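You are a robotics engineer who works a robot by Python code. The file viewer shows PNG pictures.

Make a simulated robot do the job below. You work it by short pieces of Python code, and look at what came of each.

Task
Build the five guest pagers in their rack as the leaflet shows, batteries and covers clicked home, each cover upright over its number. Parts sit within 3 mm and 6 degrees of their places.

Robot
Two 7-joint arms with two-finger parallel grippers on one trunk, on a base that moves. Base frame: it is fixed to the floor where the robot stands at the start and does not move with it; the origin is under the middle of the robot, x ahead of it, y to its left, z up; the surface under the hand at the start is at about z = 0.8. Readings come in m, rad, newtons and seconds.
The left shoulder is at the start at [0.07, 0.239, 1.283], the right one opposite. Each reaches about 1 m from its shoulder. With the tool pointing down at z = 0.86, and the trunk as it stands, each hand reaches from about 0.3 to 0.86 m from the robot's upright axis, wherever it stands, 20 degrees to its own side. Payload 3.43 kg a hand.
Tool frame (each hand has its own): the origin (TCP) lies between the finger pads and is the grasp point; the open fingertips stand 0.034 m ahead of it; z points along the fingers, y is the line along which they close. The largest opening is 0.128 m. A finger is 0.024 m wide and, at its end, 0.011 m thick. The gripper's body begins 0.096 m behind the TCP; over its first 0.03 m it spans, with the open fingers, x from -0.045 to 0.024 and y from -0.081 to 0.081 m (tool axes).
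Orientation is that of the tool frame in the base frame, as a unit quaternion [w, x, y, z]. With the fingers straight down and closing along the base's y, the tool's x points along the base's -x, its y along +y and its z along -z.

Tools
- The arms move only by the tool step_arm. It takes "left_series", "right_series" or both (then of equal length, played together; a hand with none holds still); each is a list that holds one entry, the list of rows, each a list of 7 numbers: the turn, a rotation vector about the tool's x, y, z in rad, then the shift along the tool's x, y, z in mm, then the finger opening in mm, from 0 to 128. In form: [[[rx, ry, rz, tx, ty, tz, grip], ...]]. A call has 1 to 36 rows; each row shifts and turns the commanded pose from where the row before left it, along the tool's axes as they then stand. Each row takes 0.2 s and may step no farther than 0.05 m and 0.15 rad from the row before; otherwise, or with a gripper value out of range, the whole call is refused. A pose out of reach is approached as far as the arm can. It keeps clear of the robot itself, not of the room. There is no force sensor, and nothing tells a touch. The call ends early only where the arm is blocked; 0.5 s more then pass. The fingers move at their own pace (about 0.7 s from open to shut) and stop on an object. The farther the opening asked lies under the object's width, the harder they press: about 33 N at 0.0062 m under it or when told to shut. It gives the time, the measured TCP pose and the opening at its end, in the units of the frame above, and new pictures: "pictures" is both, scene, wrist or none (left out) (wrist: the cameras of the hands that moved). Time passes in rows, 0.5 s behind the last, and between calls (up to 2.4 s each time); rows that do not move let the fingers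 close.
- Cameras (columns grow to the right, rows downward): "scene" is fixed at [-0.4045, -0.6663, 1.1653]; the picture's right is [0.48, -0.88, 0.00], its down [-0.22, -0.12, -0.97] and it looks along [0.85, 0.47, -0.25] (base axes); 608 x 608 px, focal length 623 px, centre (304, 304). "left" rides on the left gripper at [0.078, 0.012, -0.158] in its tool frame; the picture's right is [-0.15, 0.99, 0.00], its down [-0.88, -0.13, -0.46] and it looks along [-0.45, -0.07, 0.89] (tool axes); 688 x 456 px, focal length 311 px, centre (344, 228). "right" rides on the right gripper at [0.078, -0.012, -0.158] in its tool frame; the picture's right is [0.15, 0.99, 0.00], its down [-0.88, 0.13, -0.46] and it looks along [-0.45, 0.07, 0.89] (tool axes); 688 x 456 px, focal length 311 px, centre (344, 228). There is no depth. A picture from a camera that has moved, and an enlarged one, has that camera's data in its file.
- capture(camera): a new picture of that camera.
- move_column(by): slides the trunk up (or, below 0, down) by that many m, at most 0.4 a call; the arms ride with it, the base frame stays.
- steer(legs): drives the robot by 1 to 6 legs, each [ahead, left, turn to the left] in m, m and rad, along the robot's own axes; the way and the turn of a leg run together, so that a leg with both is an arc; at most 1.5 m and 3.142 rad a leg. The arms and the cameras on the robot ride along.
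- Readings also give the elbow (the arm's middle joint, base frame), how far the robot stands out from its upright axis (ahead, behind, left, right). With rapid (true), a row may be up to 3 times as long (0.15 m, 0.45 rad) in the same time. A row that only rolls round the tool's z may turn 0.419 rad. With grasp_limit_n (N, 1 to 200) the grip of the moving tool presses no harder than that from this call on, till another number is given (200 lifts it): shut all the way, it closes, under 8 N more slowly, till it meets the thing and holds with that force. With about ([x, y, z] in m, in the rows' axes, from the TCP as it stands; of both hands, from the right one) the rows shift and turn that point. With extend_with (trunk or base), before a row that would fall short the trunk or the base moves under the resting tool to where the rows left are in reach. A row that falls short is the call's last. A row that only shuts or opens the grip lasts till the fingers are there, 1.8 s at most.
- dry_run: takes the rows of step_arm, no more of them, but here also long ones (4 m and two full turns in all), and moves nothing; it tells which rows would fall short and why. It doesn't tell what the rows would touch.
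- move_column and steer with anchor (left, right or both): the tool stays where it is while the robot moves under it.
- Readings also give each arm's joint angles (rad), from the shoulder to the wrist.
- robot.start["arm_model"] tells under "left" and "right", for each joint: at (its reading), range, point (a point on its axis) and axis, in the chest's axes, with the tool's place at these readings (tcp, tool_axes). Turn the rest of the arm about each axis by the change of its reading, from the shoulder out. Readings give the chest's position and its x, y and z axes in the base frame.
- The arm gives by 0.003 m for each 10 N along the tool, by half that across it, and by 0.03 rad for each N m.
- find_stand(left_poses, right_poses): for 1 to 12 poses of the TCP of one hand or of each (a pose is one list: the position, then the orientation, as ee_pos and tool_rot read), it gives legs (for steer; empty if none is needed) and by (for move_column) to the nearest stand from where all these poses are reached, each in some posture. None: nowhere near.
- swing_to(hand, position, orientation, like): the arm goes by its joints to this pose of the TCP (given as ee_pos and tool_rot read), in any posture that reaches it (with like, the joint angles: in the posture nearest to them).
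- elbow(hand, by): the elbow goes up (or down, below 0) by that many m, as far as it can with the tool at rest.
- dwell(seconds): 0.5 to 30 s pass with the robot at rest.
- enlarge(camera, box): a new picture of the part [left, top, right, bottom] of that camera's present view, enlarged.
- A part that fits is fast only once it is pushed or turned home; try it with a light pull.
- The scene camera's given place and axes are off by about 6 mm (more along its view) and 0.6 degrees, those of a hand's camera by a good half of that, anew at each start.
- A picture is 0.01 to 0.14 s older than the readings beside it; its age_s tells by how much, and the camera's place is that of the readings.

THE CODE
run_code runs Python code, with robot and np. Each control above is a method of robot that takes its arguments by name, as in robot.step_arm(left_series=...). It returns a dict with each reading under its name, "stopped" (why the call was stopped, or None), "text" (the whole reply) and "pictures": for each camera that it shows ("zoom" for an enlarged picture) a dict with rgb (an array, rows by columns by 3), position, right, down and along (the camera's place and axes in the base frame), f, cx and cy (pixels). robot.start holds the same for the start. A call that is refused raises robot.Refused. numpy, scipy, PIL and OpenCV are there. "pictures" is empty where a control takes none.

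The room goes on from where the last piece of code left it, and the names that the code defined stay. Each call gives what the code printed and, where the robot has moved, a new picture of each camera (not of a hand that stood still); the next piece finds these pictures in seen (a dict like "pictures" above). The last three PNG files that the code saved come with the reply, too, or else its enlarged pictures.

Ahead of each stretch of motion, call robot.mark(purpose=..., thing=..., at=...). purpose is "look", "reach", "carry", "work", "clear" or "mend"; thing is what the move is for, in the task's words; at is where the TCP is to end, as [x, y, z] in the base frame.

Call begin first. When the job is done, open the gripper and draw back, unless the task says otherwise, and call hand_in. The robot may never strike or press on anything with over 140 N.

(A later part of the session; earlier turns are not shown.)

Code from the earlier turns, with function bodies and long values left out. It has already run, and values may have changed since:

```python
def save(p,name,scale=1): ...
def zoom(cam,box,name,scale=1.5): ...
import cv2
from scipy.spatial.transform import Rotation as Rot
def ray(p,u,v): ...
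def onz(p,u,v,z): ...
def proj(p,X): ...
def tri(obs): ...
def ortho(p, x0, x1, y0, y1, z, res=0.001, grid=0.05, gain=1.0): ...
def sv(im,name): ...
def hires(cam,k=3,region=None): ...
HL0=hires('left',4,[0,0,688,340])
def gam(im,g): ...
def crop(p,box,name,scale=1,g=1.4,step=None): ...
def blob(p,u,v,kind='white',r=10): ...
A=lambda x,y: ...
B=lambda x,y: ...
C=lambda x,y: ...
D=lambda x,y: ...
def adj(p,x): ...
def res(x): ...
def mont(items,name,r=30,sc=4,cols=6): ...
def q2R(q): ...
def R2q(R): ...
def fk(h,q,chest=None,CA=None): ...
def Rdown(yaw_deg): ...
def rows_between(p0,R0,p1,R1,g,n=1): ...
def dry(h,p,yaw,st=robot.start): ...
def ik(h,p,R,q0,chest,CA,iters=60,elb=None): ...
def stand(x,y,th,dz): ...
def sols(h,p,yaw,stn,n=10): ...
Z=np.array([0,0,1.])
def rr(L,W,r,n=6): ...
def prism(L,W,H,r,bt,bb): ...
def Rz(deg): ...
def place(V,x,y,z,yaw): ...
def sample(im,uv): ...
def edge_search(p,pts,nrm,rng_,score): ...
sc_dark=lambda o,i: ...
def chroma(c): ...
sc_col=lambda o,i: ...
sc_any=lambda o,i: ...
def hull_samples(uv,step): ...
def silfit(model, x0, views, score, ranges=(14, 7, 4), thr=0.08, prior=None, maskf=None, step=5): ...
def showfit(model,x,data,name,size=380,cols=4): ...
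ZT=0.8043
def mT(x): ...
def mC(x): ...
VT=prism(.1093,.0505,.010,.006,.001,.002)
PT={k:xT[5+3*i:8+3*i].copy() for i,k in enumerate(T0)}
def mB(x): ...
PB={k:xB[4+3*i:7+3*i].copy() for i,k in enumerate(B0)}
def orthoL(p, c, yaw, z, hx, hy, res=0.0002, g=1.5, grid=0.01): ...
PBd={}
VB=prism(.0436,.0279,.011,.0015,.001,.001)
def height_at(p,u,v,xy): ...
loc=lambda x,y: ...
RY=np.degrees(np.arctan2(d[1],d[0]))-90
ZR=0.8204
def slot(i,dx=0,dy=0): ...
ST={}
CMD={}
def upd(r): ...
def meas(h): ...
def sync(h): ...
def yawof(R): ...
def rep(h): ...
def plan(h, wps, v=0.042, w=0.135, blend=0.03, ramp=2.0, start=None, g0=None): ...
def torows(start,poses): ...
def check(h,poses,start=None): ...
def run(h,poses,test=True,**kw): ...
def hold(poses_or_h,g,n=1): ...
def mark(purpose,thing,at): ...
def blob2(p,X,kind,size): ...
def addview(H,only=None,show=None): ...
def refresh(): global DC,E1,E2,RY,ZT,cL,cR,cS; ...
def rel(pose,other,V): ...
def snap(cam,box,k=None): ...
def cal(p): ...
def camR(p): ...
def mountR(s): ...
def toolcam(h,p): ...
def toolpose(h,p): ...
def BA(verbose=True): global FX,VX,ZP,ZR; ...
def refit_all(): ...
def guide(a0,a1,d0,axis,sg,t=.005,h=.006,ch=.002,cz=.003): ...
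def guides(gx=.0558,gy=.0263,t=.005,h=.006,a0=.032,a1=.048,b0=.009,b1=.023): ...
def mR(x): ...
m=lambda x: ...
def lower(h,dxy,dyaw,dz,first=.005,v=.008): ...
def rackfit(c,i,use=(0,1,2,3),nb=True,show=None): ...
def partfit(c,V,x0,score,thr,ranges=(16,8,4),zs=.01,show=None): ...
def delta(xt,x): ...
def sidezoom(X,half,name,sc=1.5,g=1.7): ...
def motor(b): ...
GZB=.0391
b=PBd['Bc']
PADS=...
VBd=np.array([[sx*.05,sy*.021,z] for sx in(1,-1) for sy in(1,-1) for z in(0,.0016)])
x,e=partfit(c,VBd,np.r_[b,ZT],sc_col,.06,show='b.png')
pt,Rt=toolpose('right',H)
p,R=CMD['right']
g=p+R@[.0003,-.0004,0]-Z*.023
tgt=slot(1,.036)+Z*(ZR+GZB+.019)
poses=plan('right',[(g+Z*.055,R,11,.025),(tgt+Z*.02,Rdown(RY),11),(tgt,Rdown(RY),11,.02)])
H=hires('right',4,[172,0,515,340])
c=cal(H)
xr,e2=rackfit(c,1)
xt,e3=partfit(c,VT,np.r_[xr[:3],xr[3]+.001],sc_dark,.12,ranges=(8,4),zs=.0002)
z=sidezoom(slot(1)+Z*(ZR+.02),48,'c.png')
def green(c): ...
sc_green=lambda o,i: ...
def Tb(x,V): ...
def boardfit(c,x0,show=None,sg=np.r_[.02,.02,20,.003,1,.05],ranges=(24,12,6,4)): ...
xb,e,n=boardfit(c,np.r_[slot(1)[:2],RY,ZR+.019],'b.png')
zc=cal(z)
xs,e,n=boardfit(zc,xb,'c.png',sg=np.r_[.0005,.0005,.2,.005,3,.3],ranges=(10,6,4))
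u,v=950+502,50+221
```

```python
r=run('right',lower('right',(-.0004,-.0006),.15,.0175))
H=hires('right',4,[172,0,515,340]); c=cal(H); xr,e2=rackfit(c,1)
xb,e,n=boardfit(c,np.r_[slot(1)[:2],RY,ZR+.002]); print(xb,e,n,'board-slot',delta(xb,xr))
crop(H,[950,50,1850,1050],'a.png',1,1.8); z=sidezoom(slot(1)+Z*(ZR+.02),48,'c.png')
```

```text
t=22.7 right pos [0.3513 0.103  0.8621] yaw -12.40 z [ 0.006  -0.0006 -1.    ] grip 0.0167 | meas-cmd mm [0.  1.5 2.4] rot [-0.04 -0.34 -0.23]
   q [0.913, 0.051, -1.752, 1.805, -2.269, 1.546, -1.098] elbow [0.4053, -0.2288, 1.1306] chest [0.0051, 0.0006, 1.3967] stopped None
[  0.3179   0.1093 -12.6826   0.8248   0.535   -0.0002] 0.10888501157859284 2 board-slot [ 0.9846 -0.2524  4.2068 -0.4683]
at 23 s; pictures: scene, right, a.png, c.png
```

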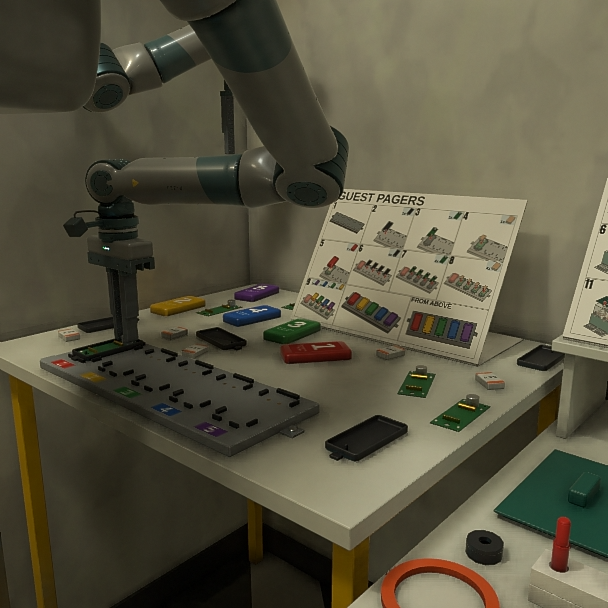

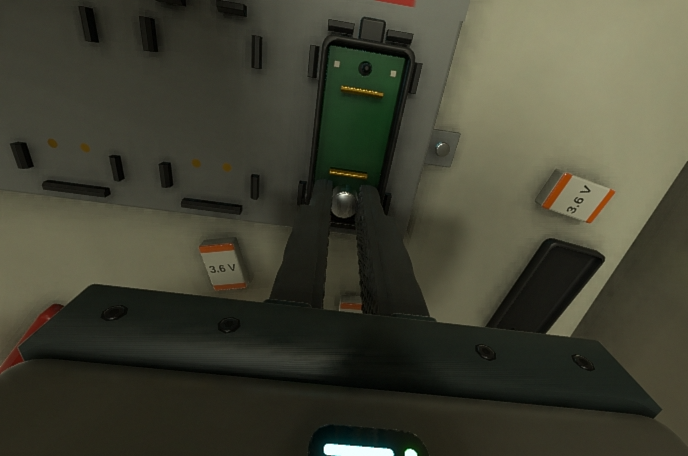

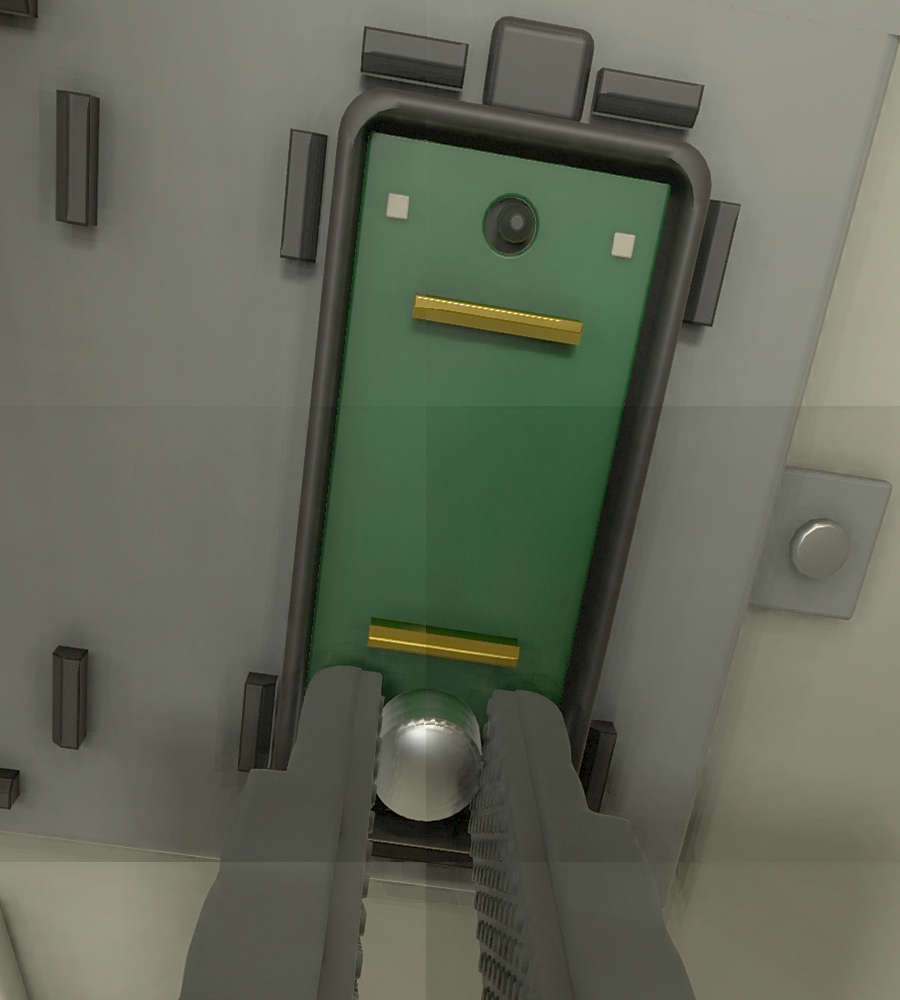

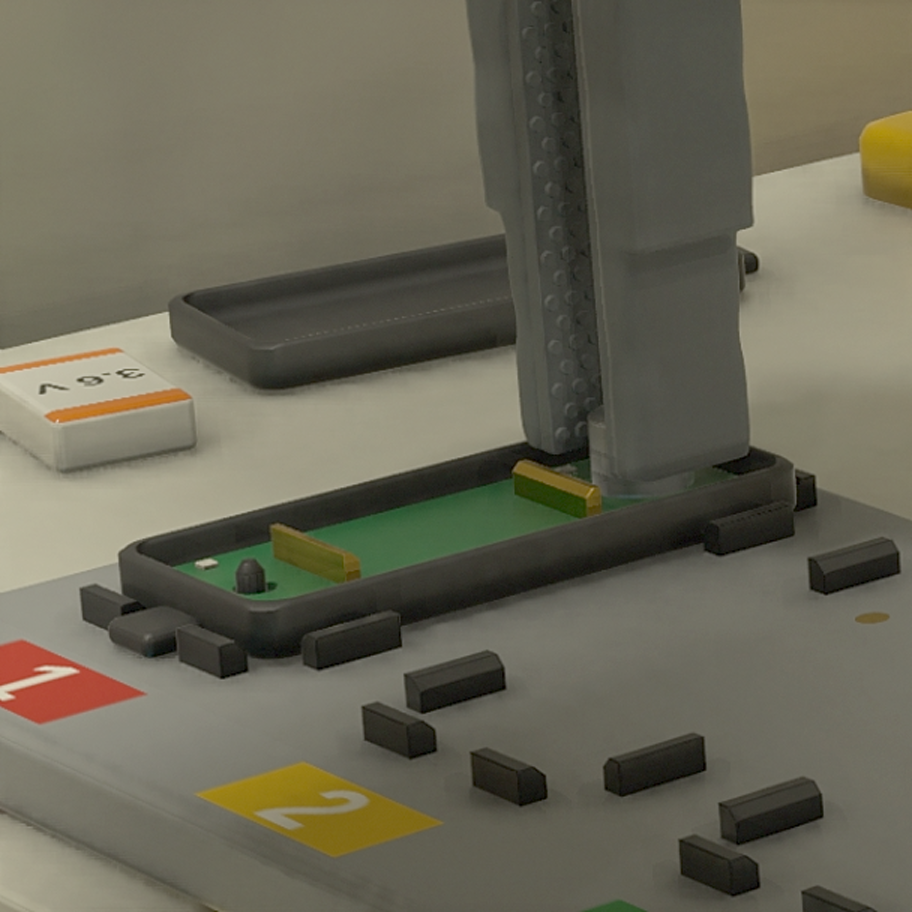

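```python
zc2=cal(z)
print('pad now',height_at(zc2,206/1.5,564/1.5,slot(1,-.0413,.016)[:2])[2]-ZR,'before',height_at(zc,194/1.5,481/1.5,slot(1,-.0412,.017)[:2])[2]-ZR)
t=PT['Td']; zz=sidezoom(np.r_[t[:2],ZT]+Rz(t[2])@[-.03,0,.005],40,'a.png',1.6,2.2); zzc=cal(zz)
im=crop(zz,[0,0,608,608],None,1.6,2.2)
for hz,col in((0,(255,255,0)),(.002,(255,0,255)),(.003,(0,255,255)),(.004,(255,0,0))):
    a=np.linspace(0,2*np.pi,40); P=place(np.c_[-.0415+.0025*np.cos(a),.0025*np.sin(a),0*a+hz],t[0],t[1],ZT,t[2])
    for q in proj(zzc,P)[::3]*1.6: cv2.circle(im,(int(q[0]),int(q[1])),0,col,-1)
c0=proj(zzc,place(np.array([[-.0415,0,.004]]),t[0],t[1],ZT,t[2]))[0]*1.6
sv(cv2.resize(im[int(c0[1])-100:int(c0[1])+100,int(c0[0])-100:int(c0[0])+100],None,fx=4,fy=4,interpolation=cv2.INTER_NEAREST),'b.png')
```

```text
pad now 0.0066171976332050075 before 0.02171465445656462
at 23 s; pictures: a.png, b.png
```

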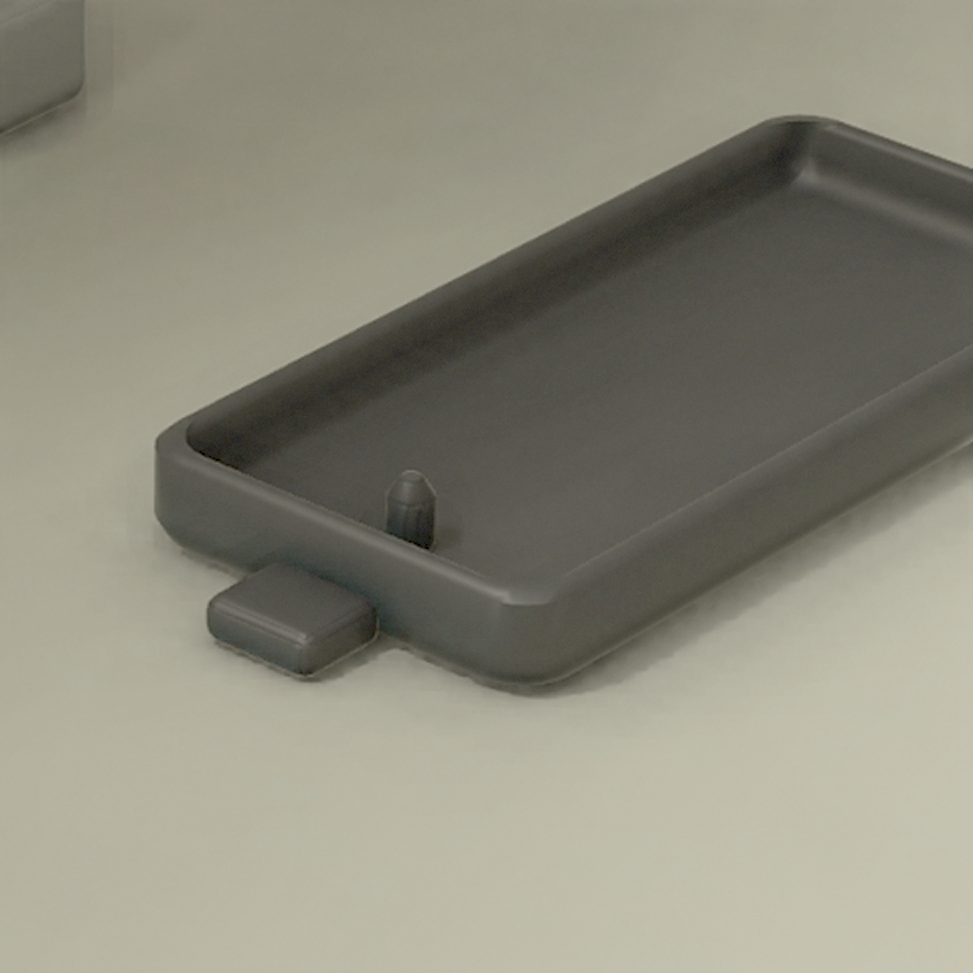

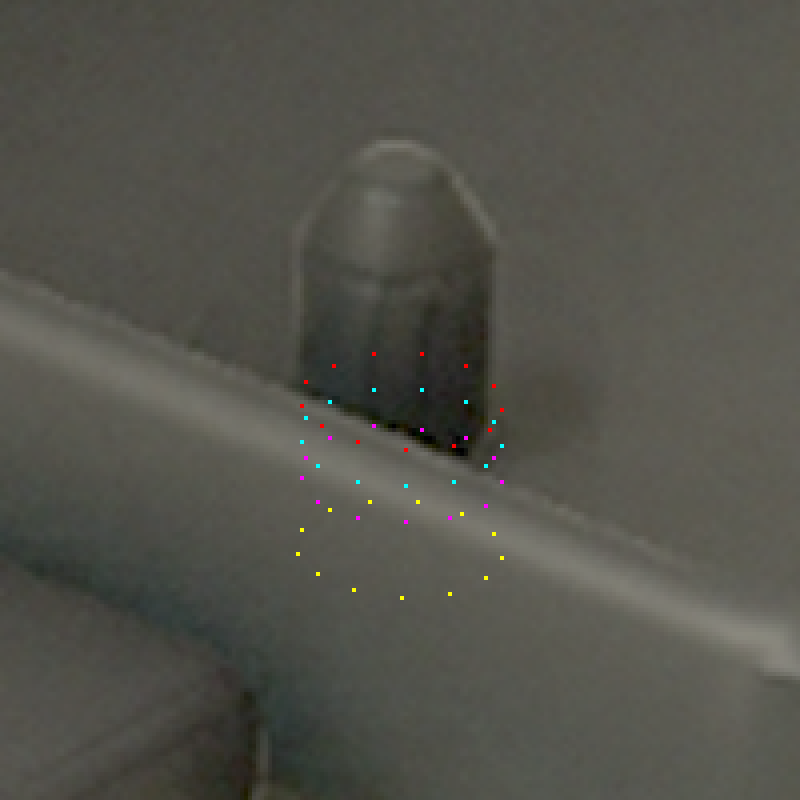

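```python
GZA=.037
p,R=CMD['right']; mark('clear','board for pager 1',p+Z*.03)
r=run('right',hold('right',22,1),test=False)
b=PB['batL']; g=np.r_[b[:2],ZT+GZA]
mark('reach','battery for pager 1',g)
poses=plan('right',[(p+Z*.03,R,22,.02),(g+Z*.05,Rdown(b[2]),42),(g+Z*.022,Rdown(b[2]),42,.025)],blend=.012)
r=run('right',poses)
def orange(c): return (c[...,0]-c[...,2])/(c.mean(-1)+25)
sc_or=lambda o,i: orange(i)-orange(o)
H=hires('right',4,[172,114,515,340]); c=cal(H)
x,e=partfit(c,VB,np.r_[b,ZT],sc_any,.08,ranges=(14,8,4),zs=.0005,show='b.png'); print(x,e,b)
pt,Rt=toolpose('right',H); print('in tool',Rt.T@(np.r_[x[:2],x[3]]-pt),'yaw',x[2]-yawof(Rt))
sv(orthoL(c,x[:2],x[2],x[3]+.011,.035,.03,.0001,grid=.005),'a.png')
z=sidezoom(slot(1)+Z*(ZR+.02),48,'c.png')
```

```text
t=23.3 right pos [0.3506 0.1023 0.8613] yaw -12.40 z [ 0.0057 -0.0026 -1.    ] grip 0.0227 | meas-cmd mm [-0.7  0.8  1.6] rot [-0.15 -0.33 -0.23]
   q [0.911, 0.051, -1.754, 1.801, -2.267, 1.545, -1.101] elbow [0.4053, -0.2288, 1.1306] chest [0.0051, 0.0007, 1.3965] stopped None
t=26.8 right pos [0.3702 0.2706 0.8615] yaw 67.41 z [ 0.0011 -0.0017 -1.    ] grip 0.0414 | meas-cmd mm [ 0.3  2.7 -0.7] rot [-0.1  -0.06 -0.05]
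   q [1.061, -0.38, -1.918, 1.257, -1.995, 1.307, -2.538] elbow [0.4013, -0.0543, 1.201] chest [0.0067, 0.0022, 1.3981] stopped None
[ 0.3717  0.2691 67.3006  0.8038] 0.36521794698586935 [ 0.3699  0.2679 67.4658]
in tool [0.0006 0.     0.0587] yaw 0.04245701004968794
at 27 s; pictures: scene, right, b.png, a.png, c.png
```

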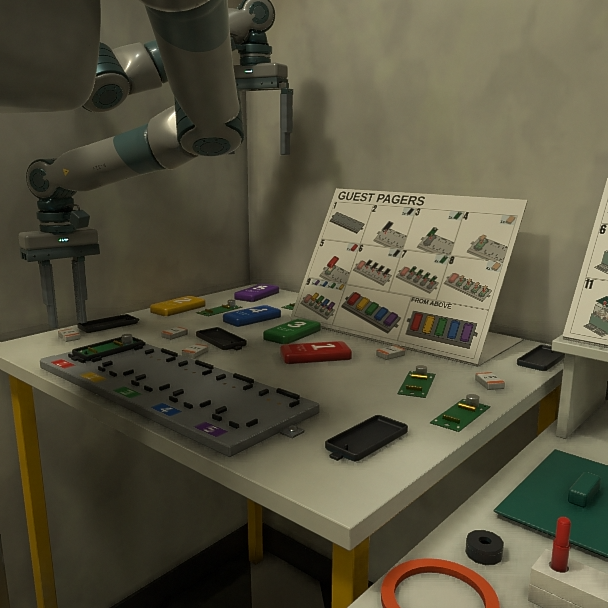

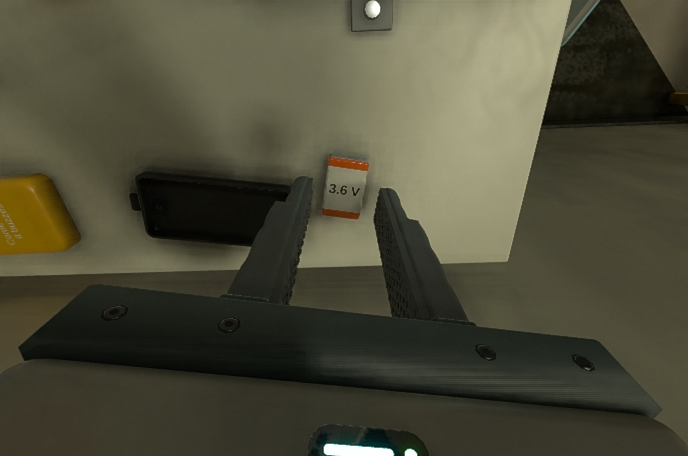

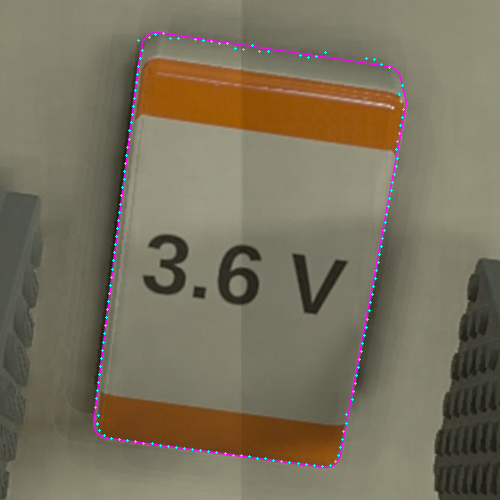

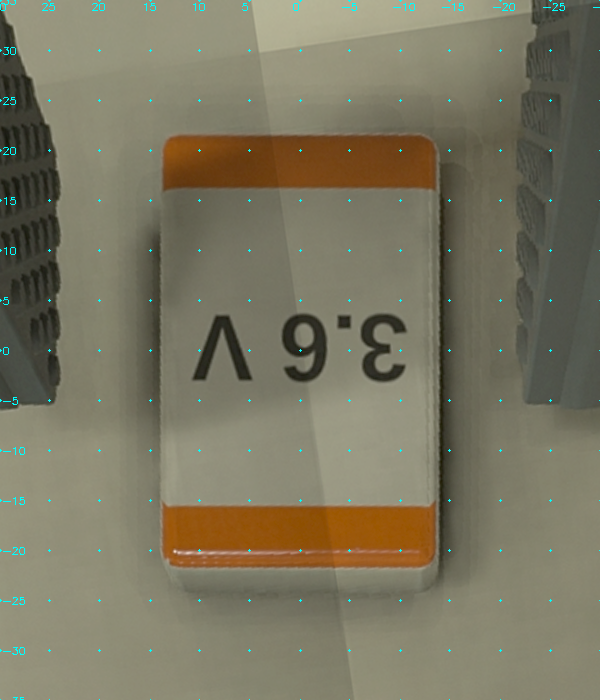

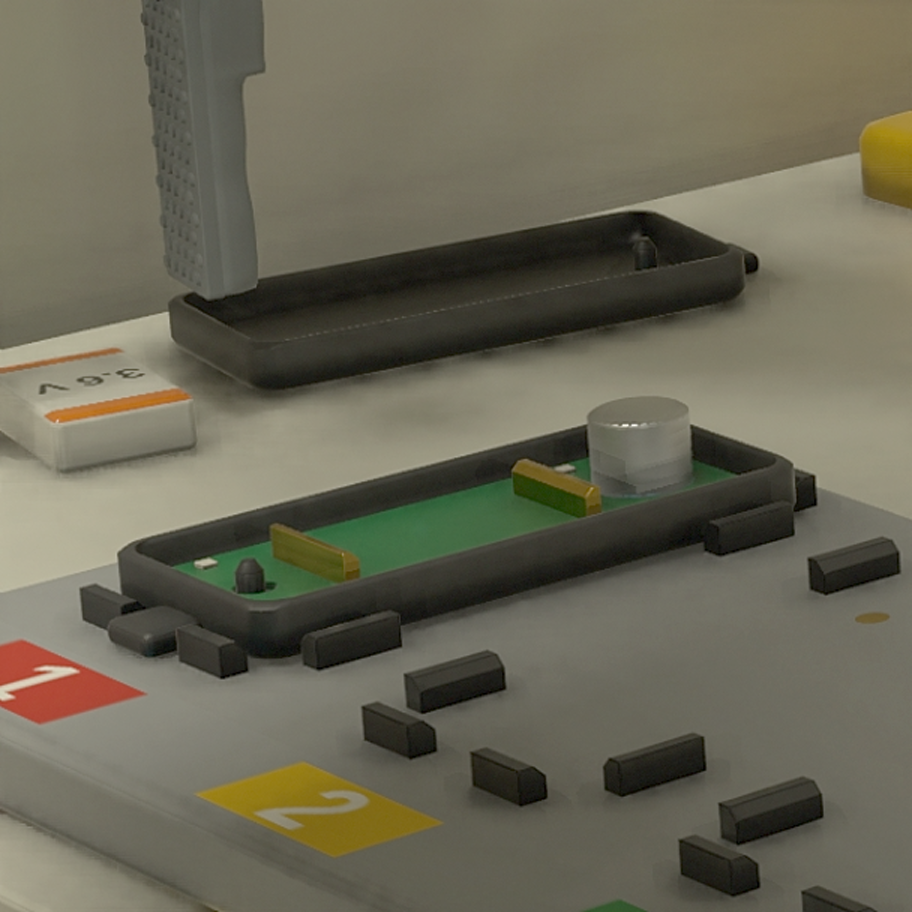

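```python
L=rel(PB['batL'],PT['Ta'],VT); s_=L[np.abs(L[:,0])<.03]; print('Ta nearest',np.abs(L[:,1]).min())
GZA=.036
p,R=CMD['right']; g=p+R@[.0006,0,0]-Z*(.0587-GZA)
poses=plan('right',[(g,R,37,.015)]); poses+=hold(poses,20,1)
r=run('right',poses); assert .024<ST['right_grip_width']<.03
ZBT=.0057
tgt=slot(1,-.0052)+Z*(ZR+ZBT+GZA+.013)
mark('carry','battery for pager 1',slot(1,-.0052)+Z*(ZR+ZBT+GZA))
poses=plan('right',[(g+Z*.055,R,20,.025),(tgt+Z*.018,Rdown(RY),20),(tgt,Rdown(RY),20,.02)],blend=.015)
r=run('right',poses)
H=hires('right',4,[172,0,515,340]); c=cal(H); xr,e2=rackfit(c,1)
xb,e,n=boardfit(c,np.r_[slot(1)[:2],RY,xr[3]+.004],'b.png',sg=np.r_[.02,.02,20,.0003,.05,.05]); print(xb,e,n,'board-slot',delta(xb,xr))
crop(H,[950,250,1850,1150],'a.png',1,1.8); z=sidezoom(slot(1)+Z*(ZR+.02),48,'c.png')
```

```text
Ta nearest 0.0336651460327061
NOT RUN: right hand would fall short: row 3, 4 (row 3: the arm would meet the robot's body; short by 0.008 m and 0.0 rad; the last pose is in reach with the trunk moved by -0.05 m; with extend_with the robot looks for a place from which the rows are in reach)
Traceback (most recent call last):
  File "code36", line 6, in <module>
    r=run('right',poses); assert .024<ST['right_grip_width']<.03
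  File "code19", line 55, in run
    if 'every row is in reach' not in t: print('NOT RUN:',t); raise RuntimeError('dry run')
                                                              ^^^^^^^^^^^^^^^^^^^^^^^^^^^^^
RuntimeError: dry run
at 27 s; pictures: scene
```

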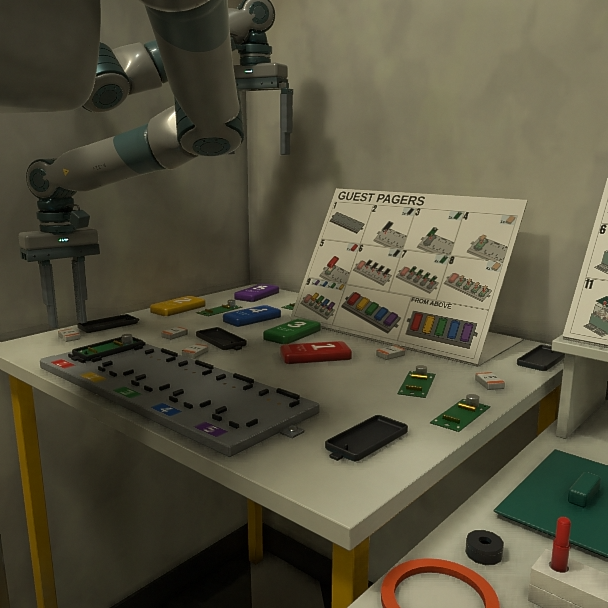

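```python
def column(by):
    r=robot.move_column(by=float(by)); upd(r)
    for h in CMD: CMD[h]=(CMD[h][0]+Z*by,CMD[h][1])
    if r['stopped']: print(r['text']); raise RuntimeError('column stopped')
    return r
r=run('right',hold('right',36,1),test=False)
column(-.0227); rep('right')
H=hires('right',4,[172,114,515,340]); c=cal(H)
x,e=partfit(c,VB,np.r_[x[:3],ZT],sc_any,.08,ranges=(14,8,4),zs=.003,show='b.png'); print(x,e)
pt,Rt=toolpose('right',H); print('in tool',Rt.T@(np.r_[x[:2],x[3]]-pt),'yaw',x[2]-yawof(Rt))
z=sidezoom(np.r_[x[:2],ZT+.01],30,'c.png')
```

```text
t=27.4 right pos [0.3718 0.2691 0.8616] yaw 67.41 z [ 0.0011 -0.0017 -1.    ] grip 0.0356 | meas-cmd mm [ 1.9  1.2 -0.6] rot [-0.1  -0.06 -0.05]
   q [1.061, -0.379, -1.918, 1.255, -1.993, 1.307, -2.539] elbow [0.4013, -0.0543, 1.201] chest [0.0068, 0.0022, 1.3981] stopped None
t=28.6 right pos [0.3713 0.269  0.8385] yaw 67.41 z [ 0.0011 -0.0017 -1.    ] grip 0.0356 | meas-cmd mm [ 1.4  1.1 -1. ] rot [-0.1  -0.06 -0.05]
   q [1.054, -0.377, -1.913, 1.253, -2.002, 1.312, -2.543] elbow [0.3988, -0.0536, 1.1757] chest [0.0063, 0.0024, 1.3759] stopped None
[ 0.37    0.27   67.2958  0.8028] 0.2973332155017172
in tool [0.0002 0.0004 0.0364] yaw -0.07864730350021887
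at 29 s; pictures: scene, right, left, b.png, c.png
```

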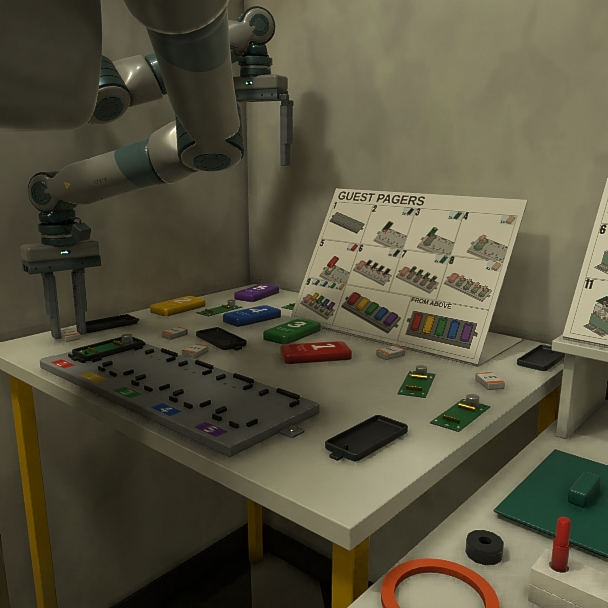

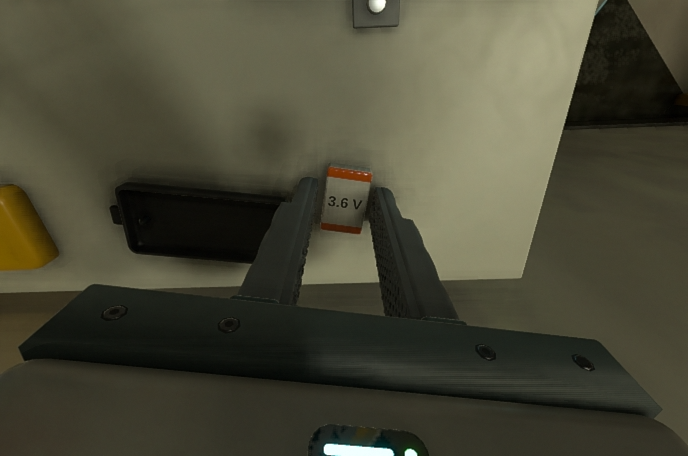

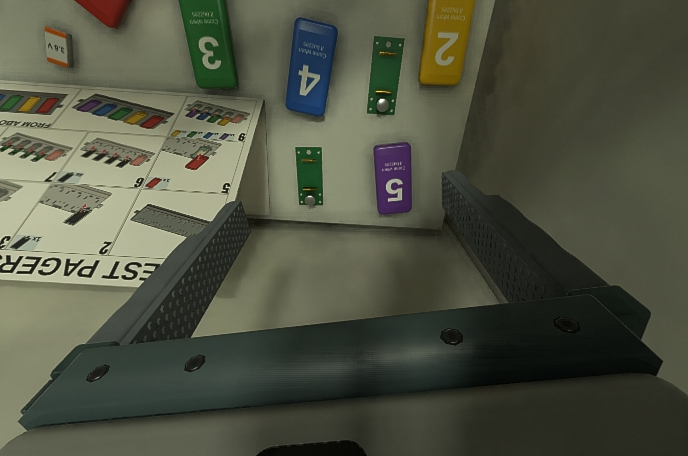

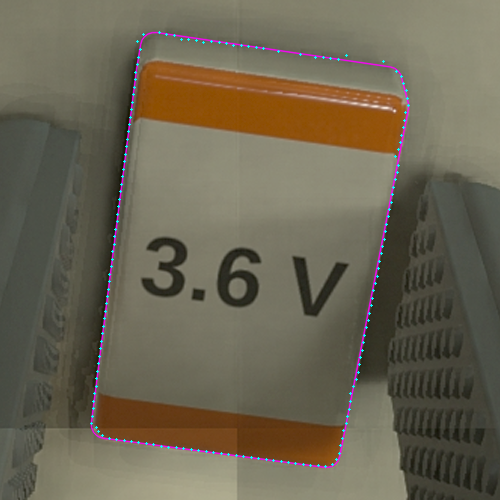

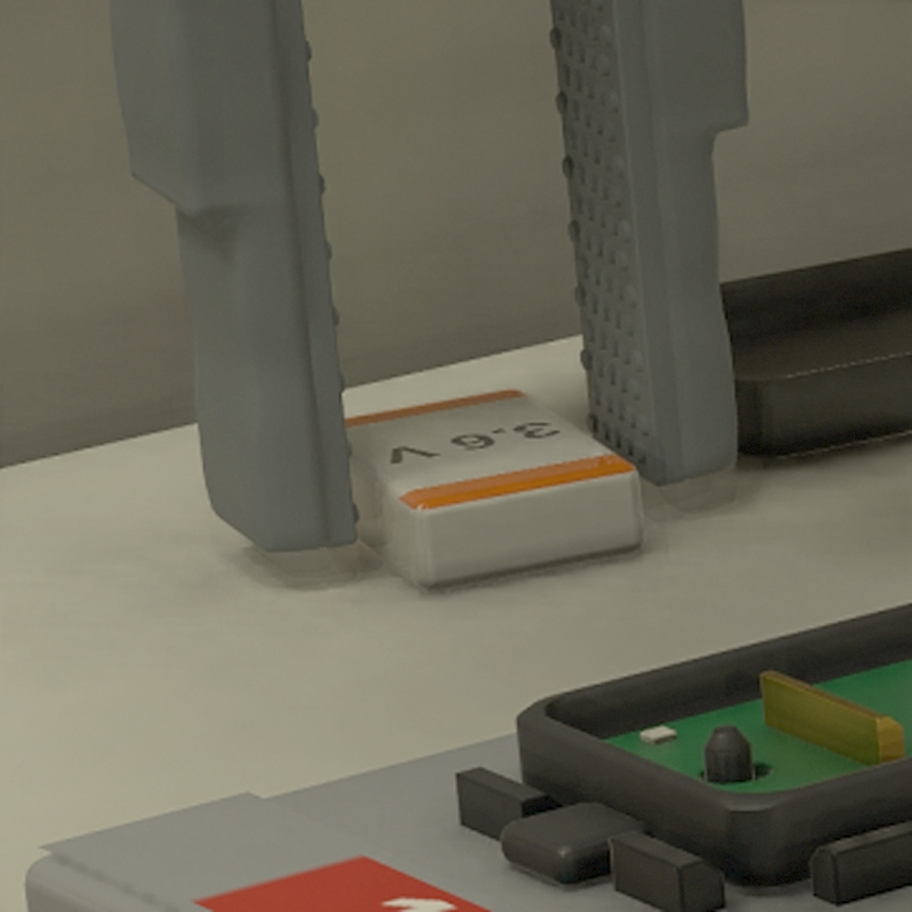

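```python
g,R=CMD['right']
r=run('right',hold('right',20,1),test=False); assert .024<ST['right_grip_width']<.03
ZBT=.0057
tgt=slot(1,-.0052)+Z*(ZR+ZBT+GZA+.013)
mark('carry','battery for pager 1',slot(1,-.0052)+Z*(ZR+ZBT+GZA))
poses=plan('right',[(g+Z*.055,R,20,.025),(tgt+Z*.018,Rdown(RY),20),(tgt,Rdown(RY),20,.02)],blend=.015)
r=run('right',poses)
H=hires('right',4,[172,0,515,340]); c=cal(H); xr,e2=rackfit(c,1)
xb,e,n=boardfit(c,np.r_[slot(1)[:2],RY,xr[3]+.004],'b.png',sg=np.r_[.02,.02,20,.0003,.05,.05]); print(xb,e,n,'board-slot',delta(xb,xr))
crop(H,[950,250,1850,1150],'a.png',1,1.8); z=sidezoom(slot(1)+Z*(ZR+.02),48,'c.png')
```

```text
t=29.5 right pos [0.3717 0.2692 0.8382] yaw 67.32 z [-0.0022 -0.0039 -1.    ] grip 0.0269 | meas-cmd mm [ 1.8  1.3 -1.3] rot [-0.22  0.13 -0.15]
   q [1.054, -0.379, -1.913, 1.25, -1.998, 1.312, -2.548] elbow [0.401, -0.0529, 1.1763] chest [0.0068, 0.0025, 1.3758] stopped None
t=33.0 right pos [0.3125 0.1119 0.8734] yaw -12.29 z [ 0.004  -0.0004 -1.    ] grip 0.0269 | meas-cmd mm [ 1.   1.1 -0.4] rot [-0.02 -0.23  0.03]
   q [0.925, 0.007, -1.765, 1.913, -2.248, 1.628, -0.972] elbow [0.4099, -0.2121, 1.1126] chest [0.0057, 0.0007, 1.375] stopped None
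[  0.3178   0.1095 -12.7474   0.8229   0.0092   0.0003] 0.16613342018730312 2 board-slot [ 0.4875 -0.0227  5.1375 -0.4825]
at 33 s; pictures: scene, right, b.png, a.png, c.png
```

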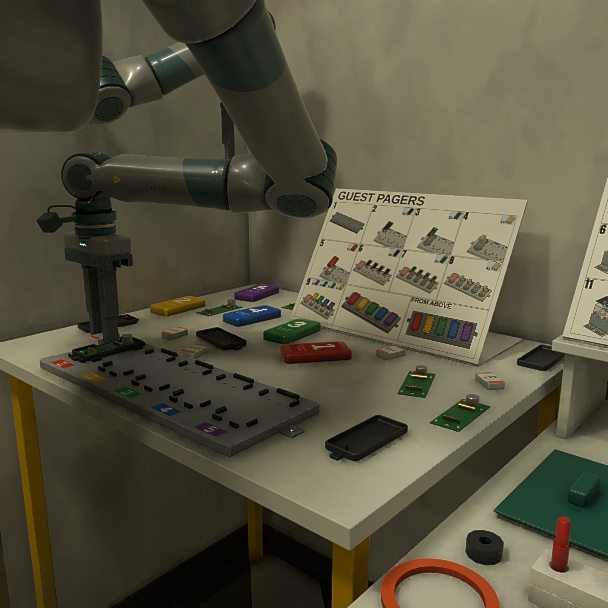

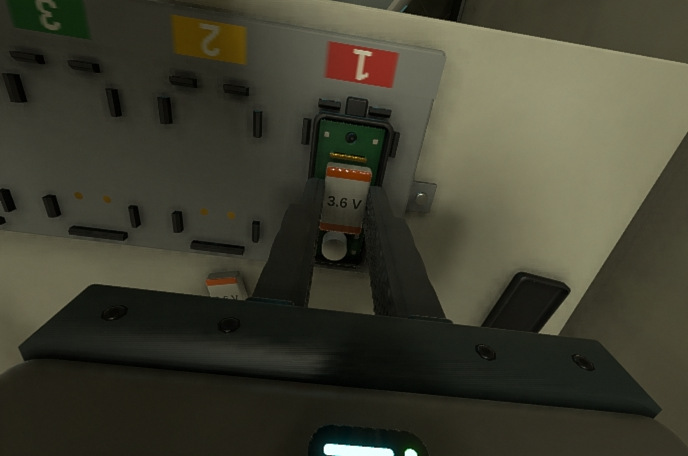

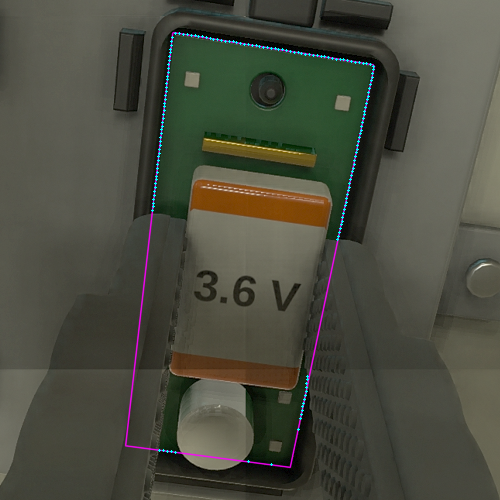

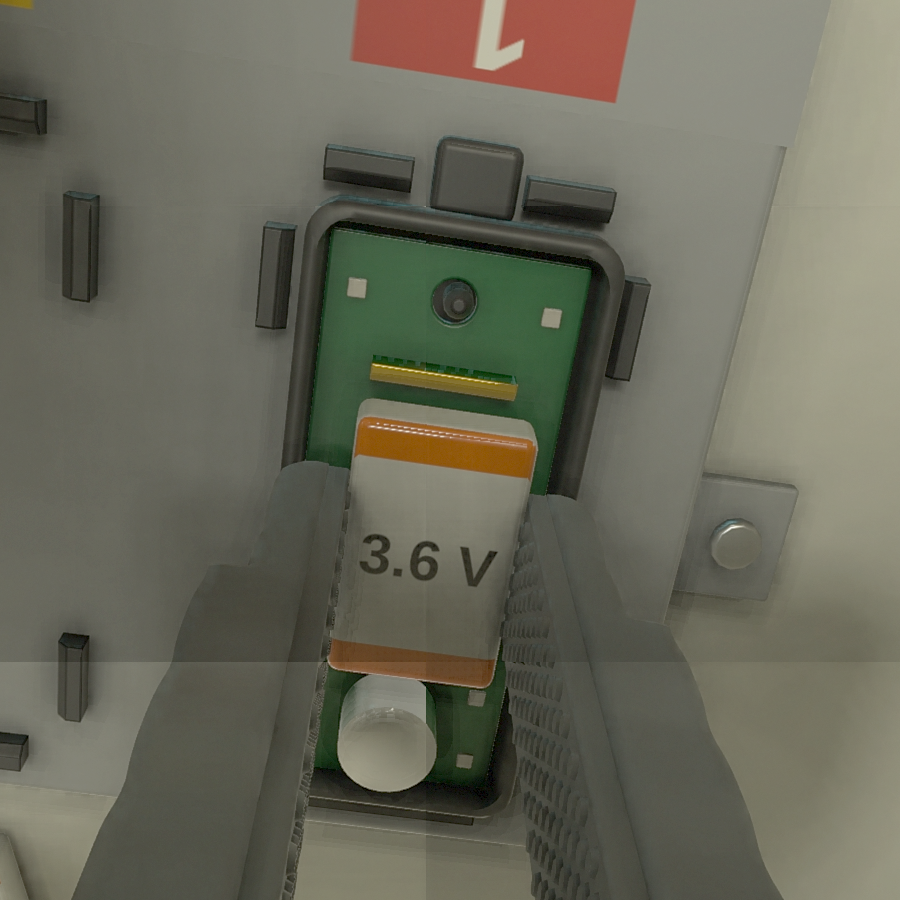

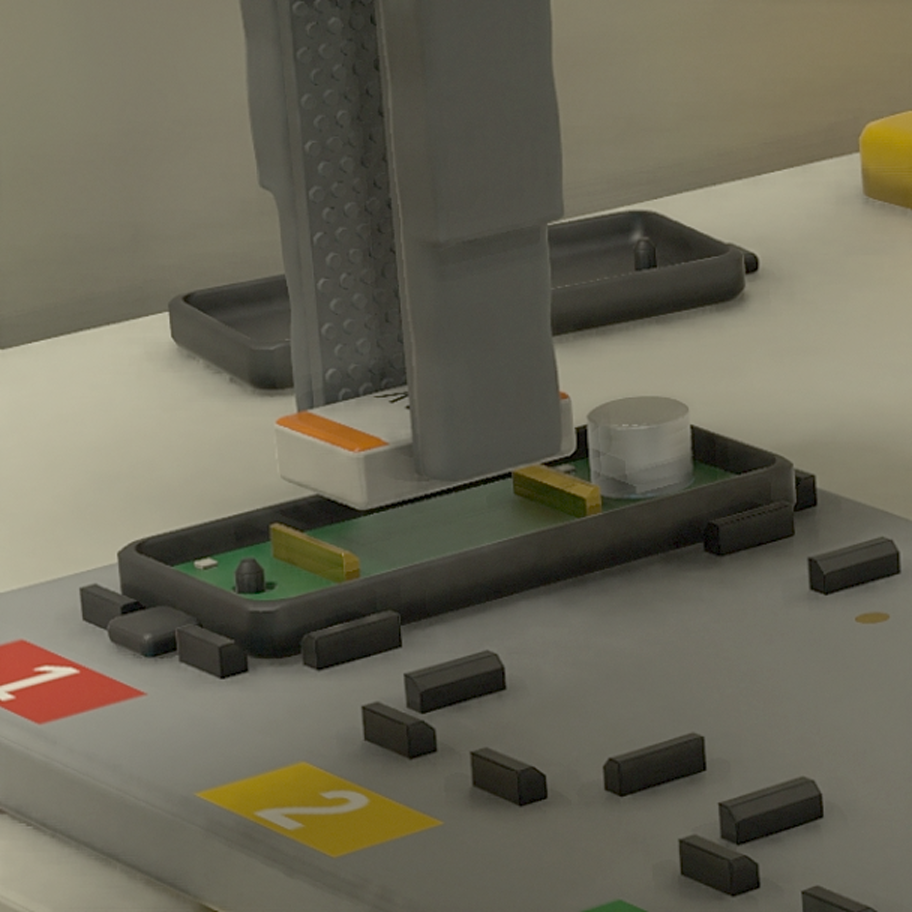

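```python
def batfit(c,x0,zs=.002,show=None,ranges=(24,12,6,4)):
    S=[]
    for sg in(1,-1):
        top=VB[(VB[:,2]>.0098)&(VB[:,0]*sg>0)]; S.append(np.vstack([top,[[sg*.0159,sy*y,z] for sy in(1,-1) for y,z in((.013,.011),(.0137,.0104))]]))
    m=lambda x:[place(s,x[0],x[1],x[3],x[2]) for s in S]; x0=np.array(x0,float)
    x,dat,e=silfit(m,x0,[(c,0),(c,1)],sc_or,ranges=ranges,thr=.15,step=3,prior=lambda x:(x-x0)/np.r_[.02,.02,20,zs])
    if show: showfit(m,x,dat,show,400)
    return x,e
pt,Rt=toolpose('right',H); x0=pt+Rt@[0,0,.0364]
xa,e=batfit(c,np.r_[x0[:2],yawof(Rt),x0[2]],show='b.png'); print(xa,e,'in tool',Rt.T@(np.r_[xa[:2],xa[3]]-pt),'bat-board',delta(xa,xb))
xa2,e=partfit(c,VB,np.r_[x0[:2],yawof(Rt),x0[2]],sc_any,.08,ranges=(8,4),zs=.0003); print(xa2,e,'in tool',Rt.T@(np.r_[xa2[:2],xa2[3]]-pt),'bat-board',delta(xa2,xb))
# clip geometry from the top view of a loose board
im=orthoL(cal(HL0),PBd['Bb'],PBd['Bb'][2],ZT+.0016,.04,.018,.00008,grid=.002); im2=orthoL(cal(HL0),PBd['Bb'],PBd['Bb'][2],ZT+.0076,.04,.018,.00008,grid=.002); sv(np.hstack([im,im2]),'a.png')
```

```text
[  0.3131   0.112  -12.2912   0.8351] 0.35227317692070814 in tool [-0.0001  0.0001  0.0372] bat-board [-5.2072  1.3686 12.1851  0.4562]
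[  0.312    0.1121 -12.2707   0.8374] 0.425186566091074 in tool [ 0.0009 -0.      0.035 ] bat-board [-6.2192  1.2275 14.4298  0.4766]
at 33 s; pictures: b.png, a.png
```

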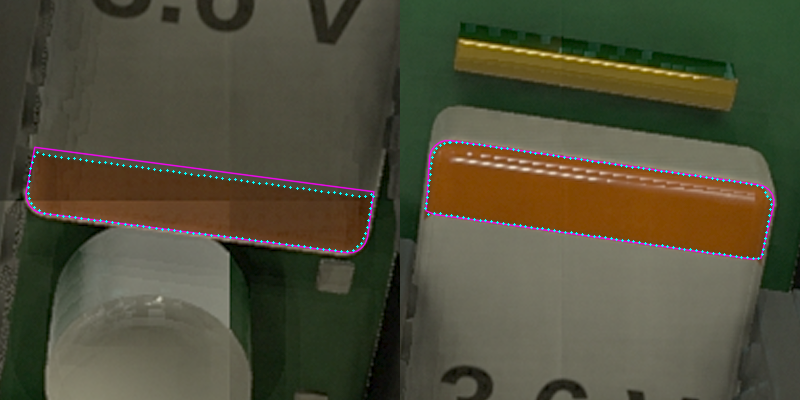

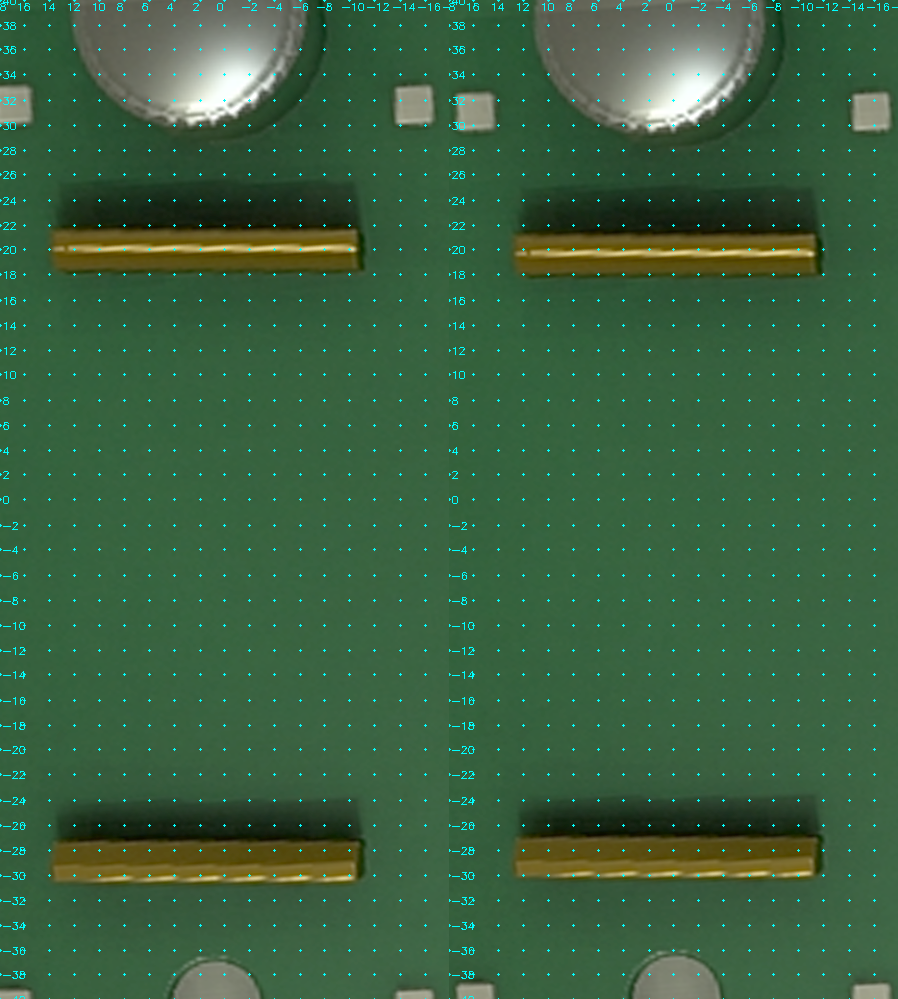

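```python
r=run('right',lower('right',(-.0004,-.0013),-.45,.0126))
def look_bat(i,h='right',name='c.png'):
    H=hires(h,4,[172,0,515,340]); c=cal(H); xr,e2=rackfit(c,i)
    xb,e,n=boardfit(c,np.r_[slot(i)[:2],RY,xr[3]+.004],sg=np.r_[.02,.02,20,.003,.05,.05])
    xa,e=batfit(c,np.r_[slot(i,-.0055)[:2],RY,xb[3]+.003],zs=.004,ranges=(16,8,4)); pt,Rt=toolpose(h,H)
    print('board-slot',delta(xb,xr),'bat-board',delta(xa,xb),'bat in tool',Rt.T@(np.r_[xa[:2],xa[3]]-pt)*1000,'board in tool z',(Rt.T@(np.r_[xb[:2],xb[3]]-pt))[2]*1000)
    z=sidezoom(slot(i)+Z*(ZR+.02),48,name); return H,z
H,z=look_bat(1); crop(H,[950,250,1850,1150],'a.png',1,1.8); ZB1=[z]
```

```text
t=34.1 right pos [0.3116 0.1124 0.8607] yaw -12.86 z [ 0.0018 -0.0022 -1.    ] grip 0.0269 | meas-cmd mm [ 0.7  2.8 -0.5] rot [-0.13 -0.1  -0.09]
   q [0.902, 0.014, -1.766, 1.895, -2.269, 1.618, -0.984] elbow [0.4062, -0.214, 1.1066] chest [0.0059, 0.0007, 1.3741] stopped None
board-slot [ 0.4547 -0.0047  5.1787 -0.426 ] bat-board [-5.3528 -0.0771  0.4746 -0.0166] bat in tool [-0.0336  0.14   36.958 ] board in tool z 37.45937849706225
at 34 s; pictures: scene, right, c.png, a.png
```

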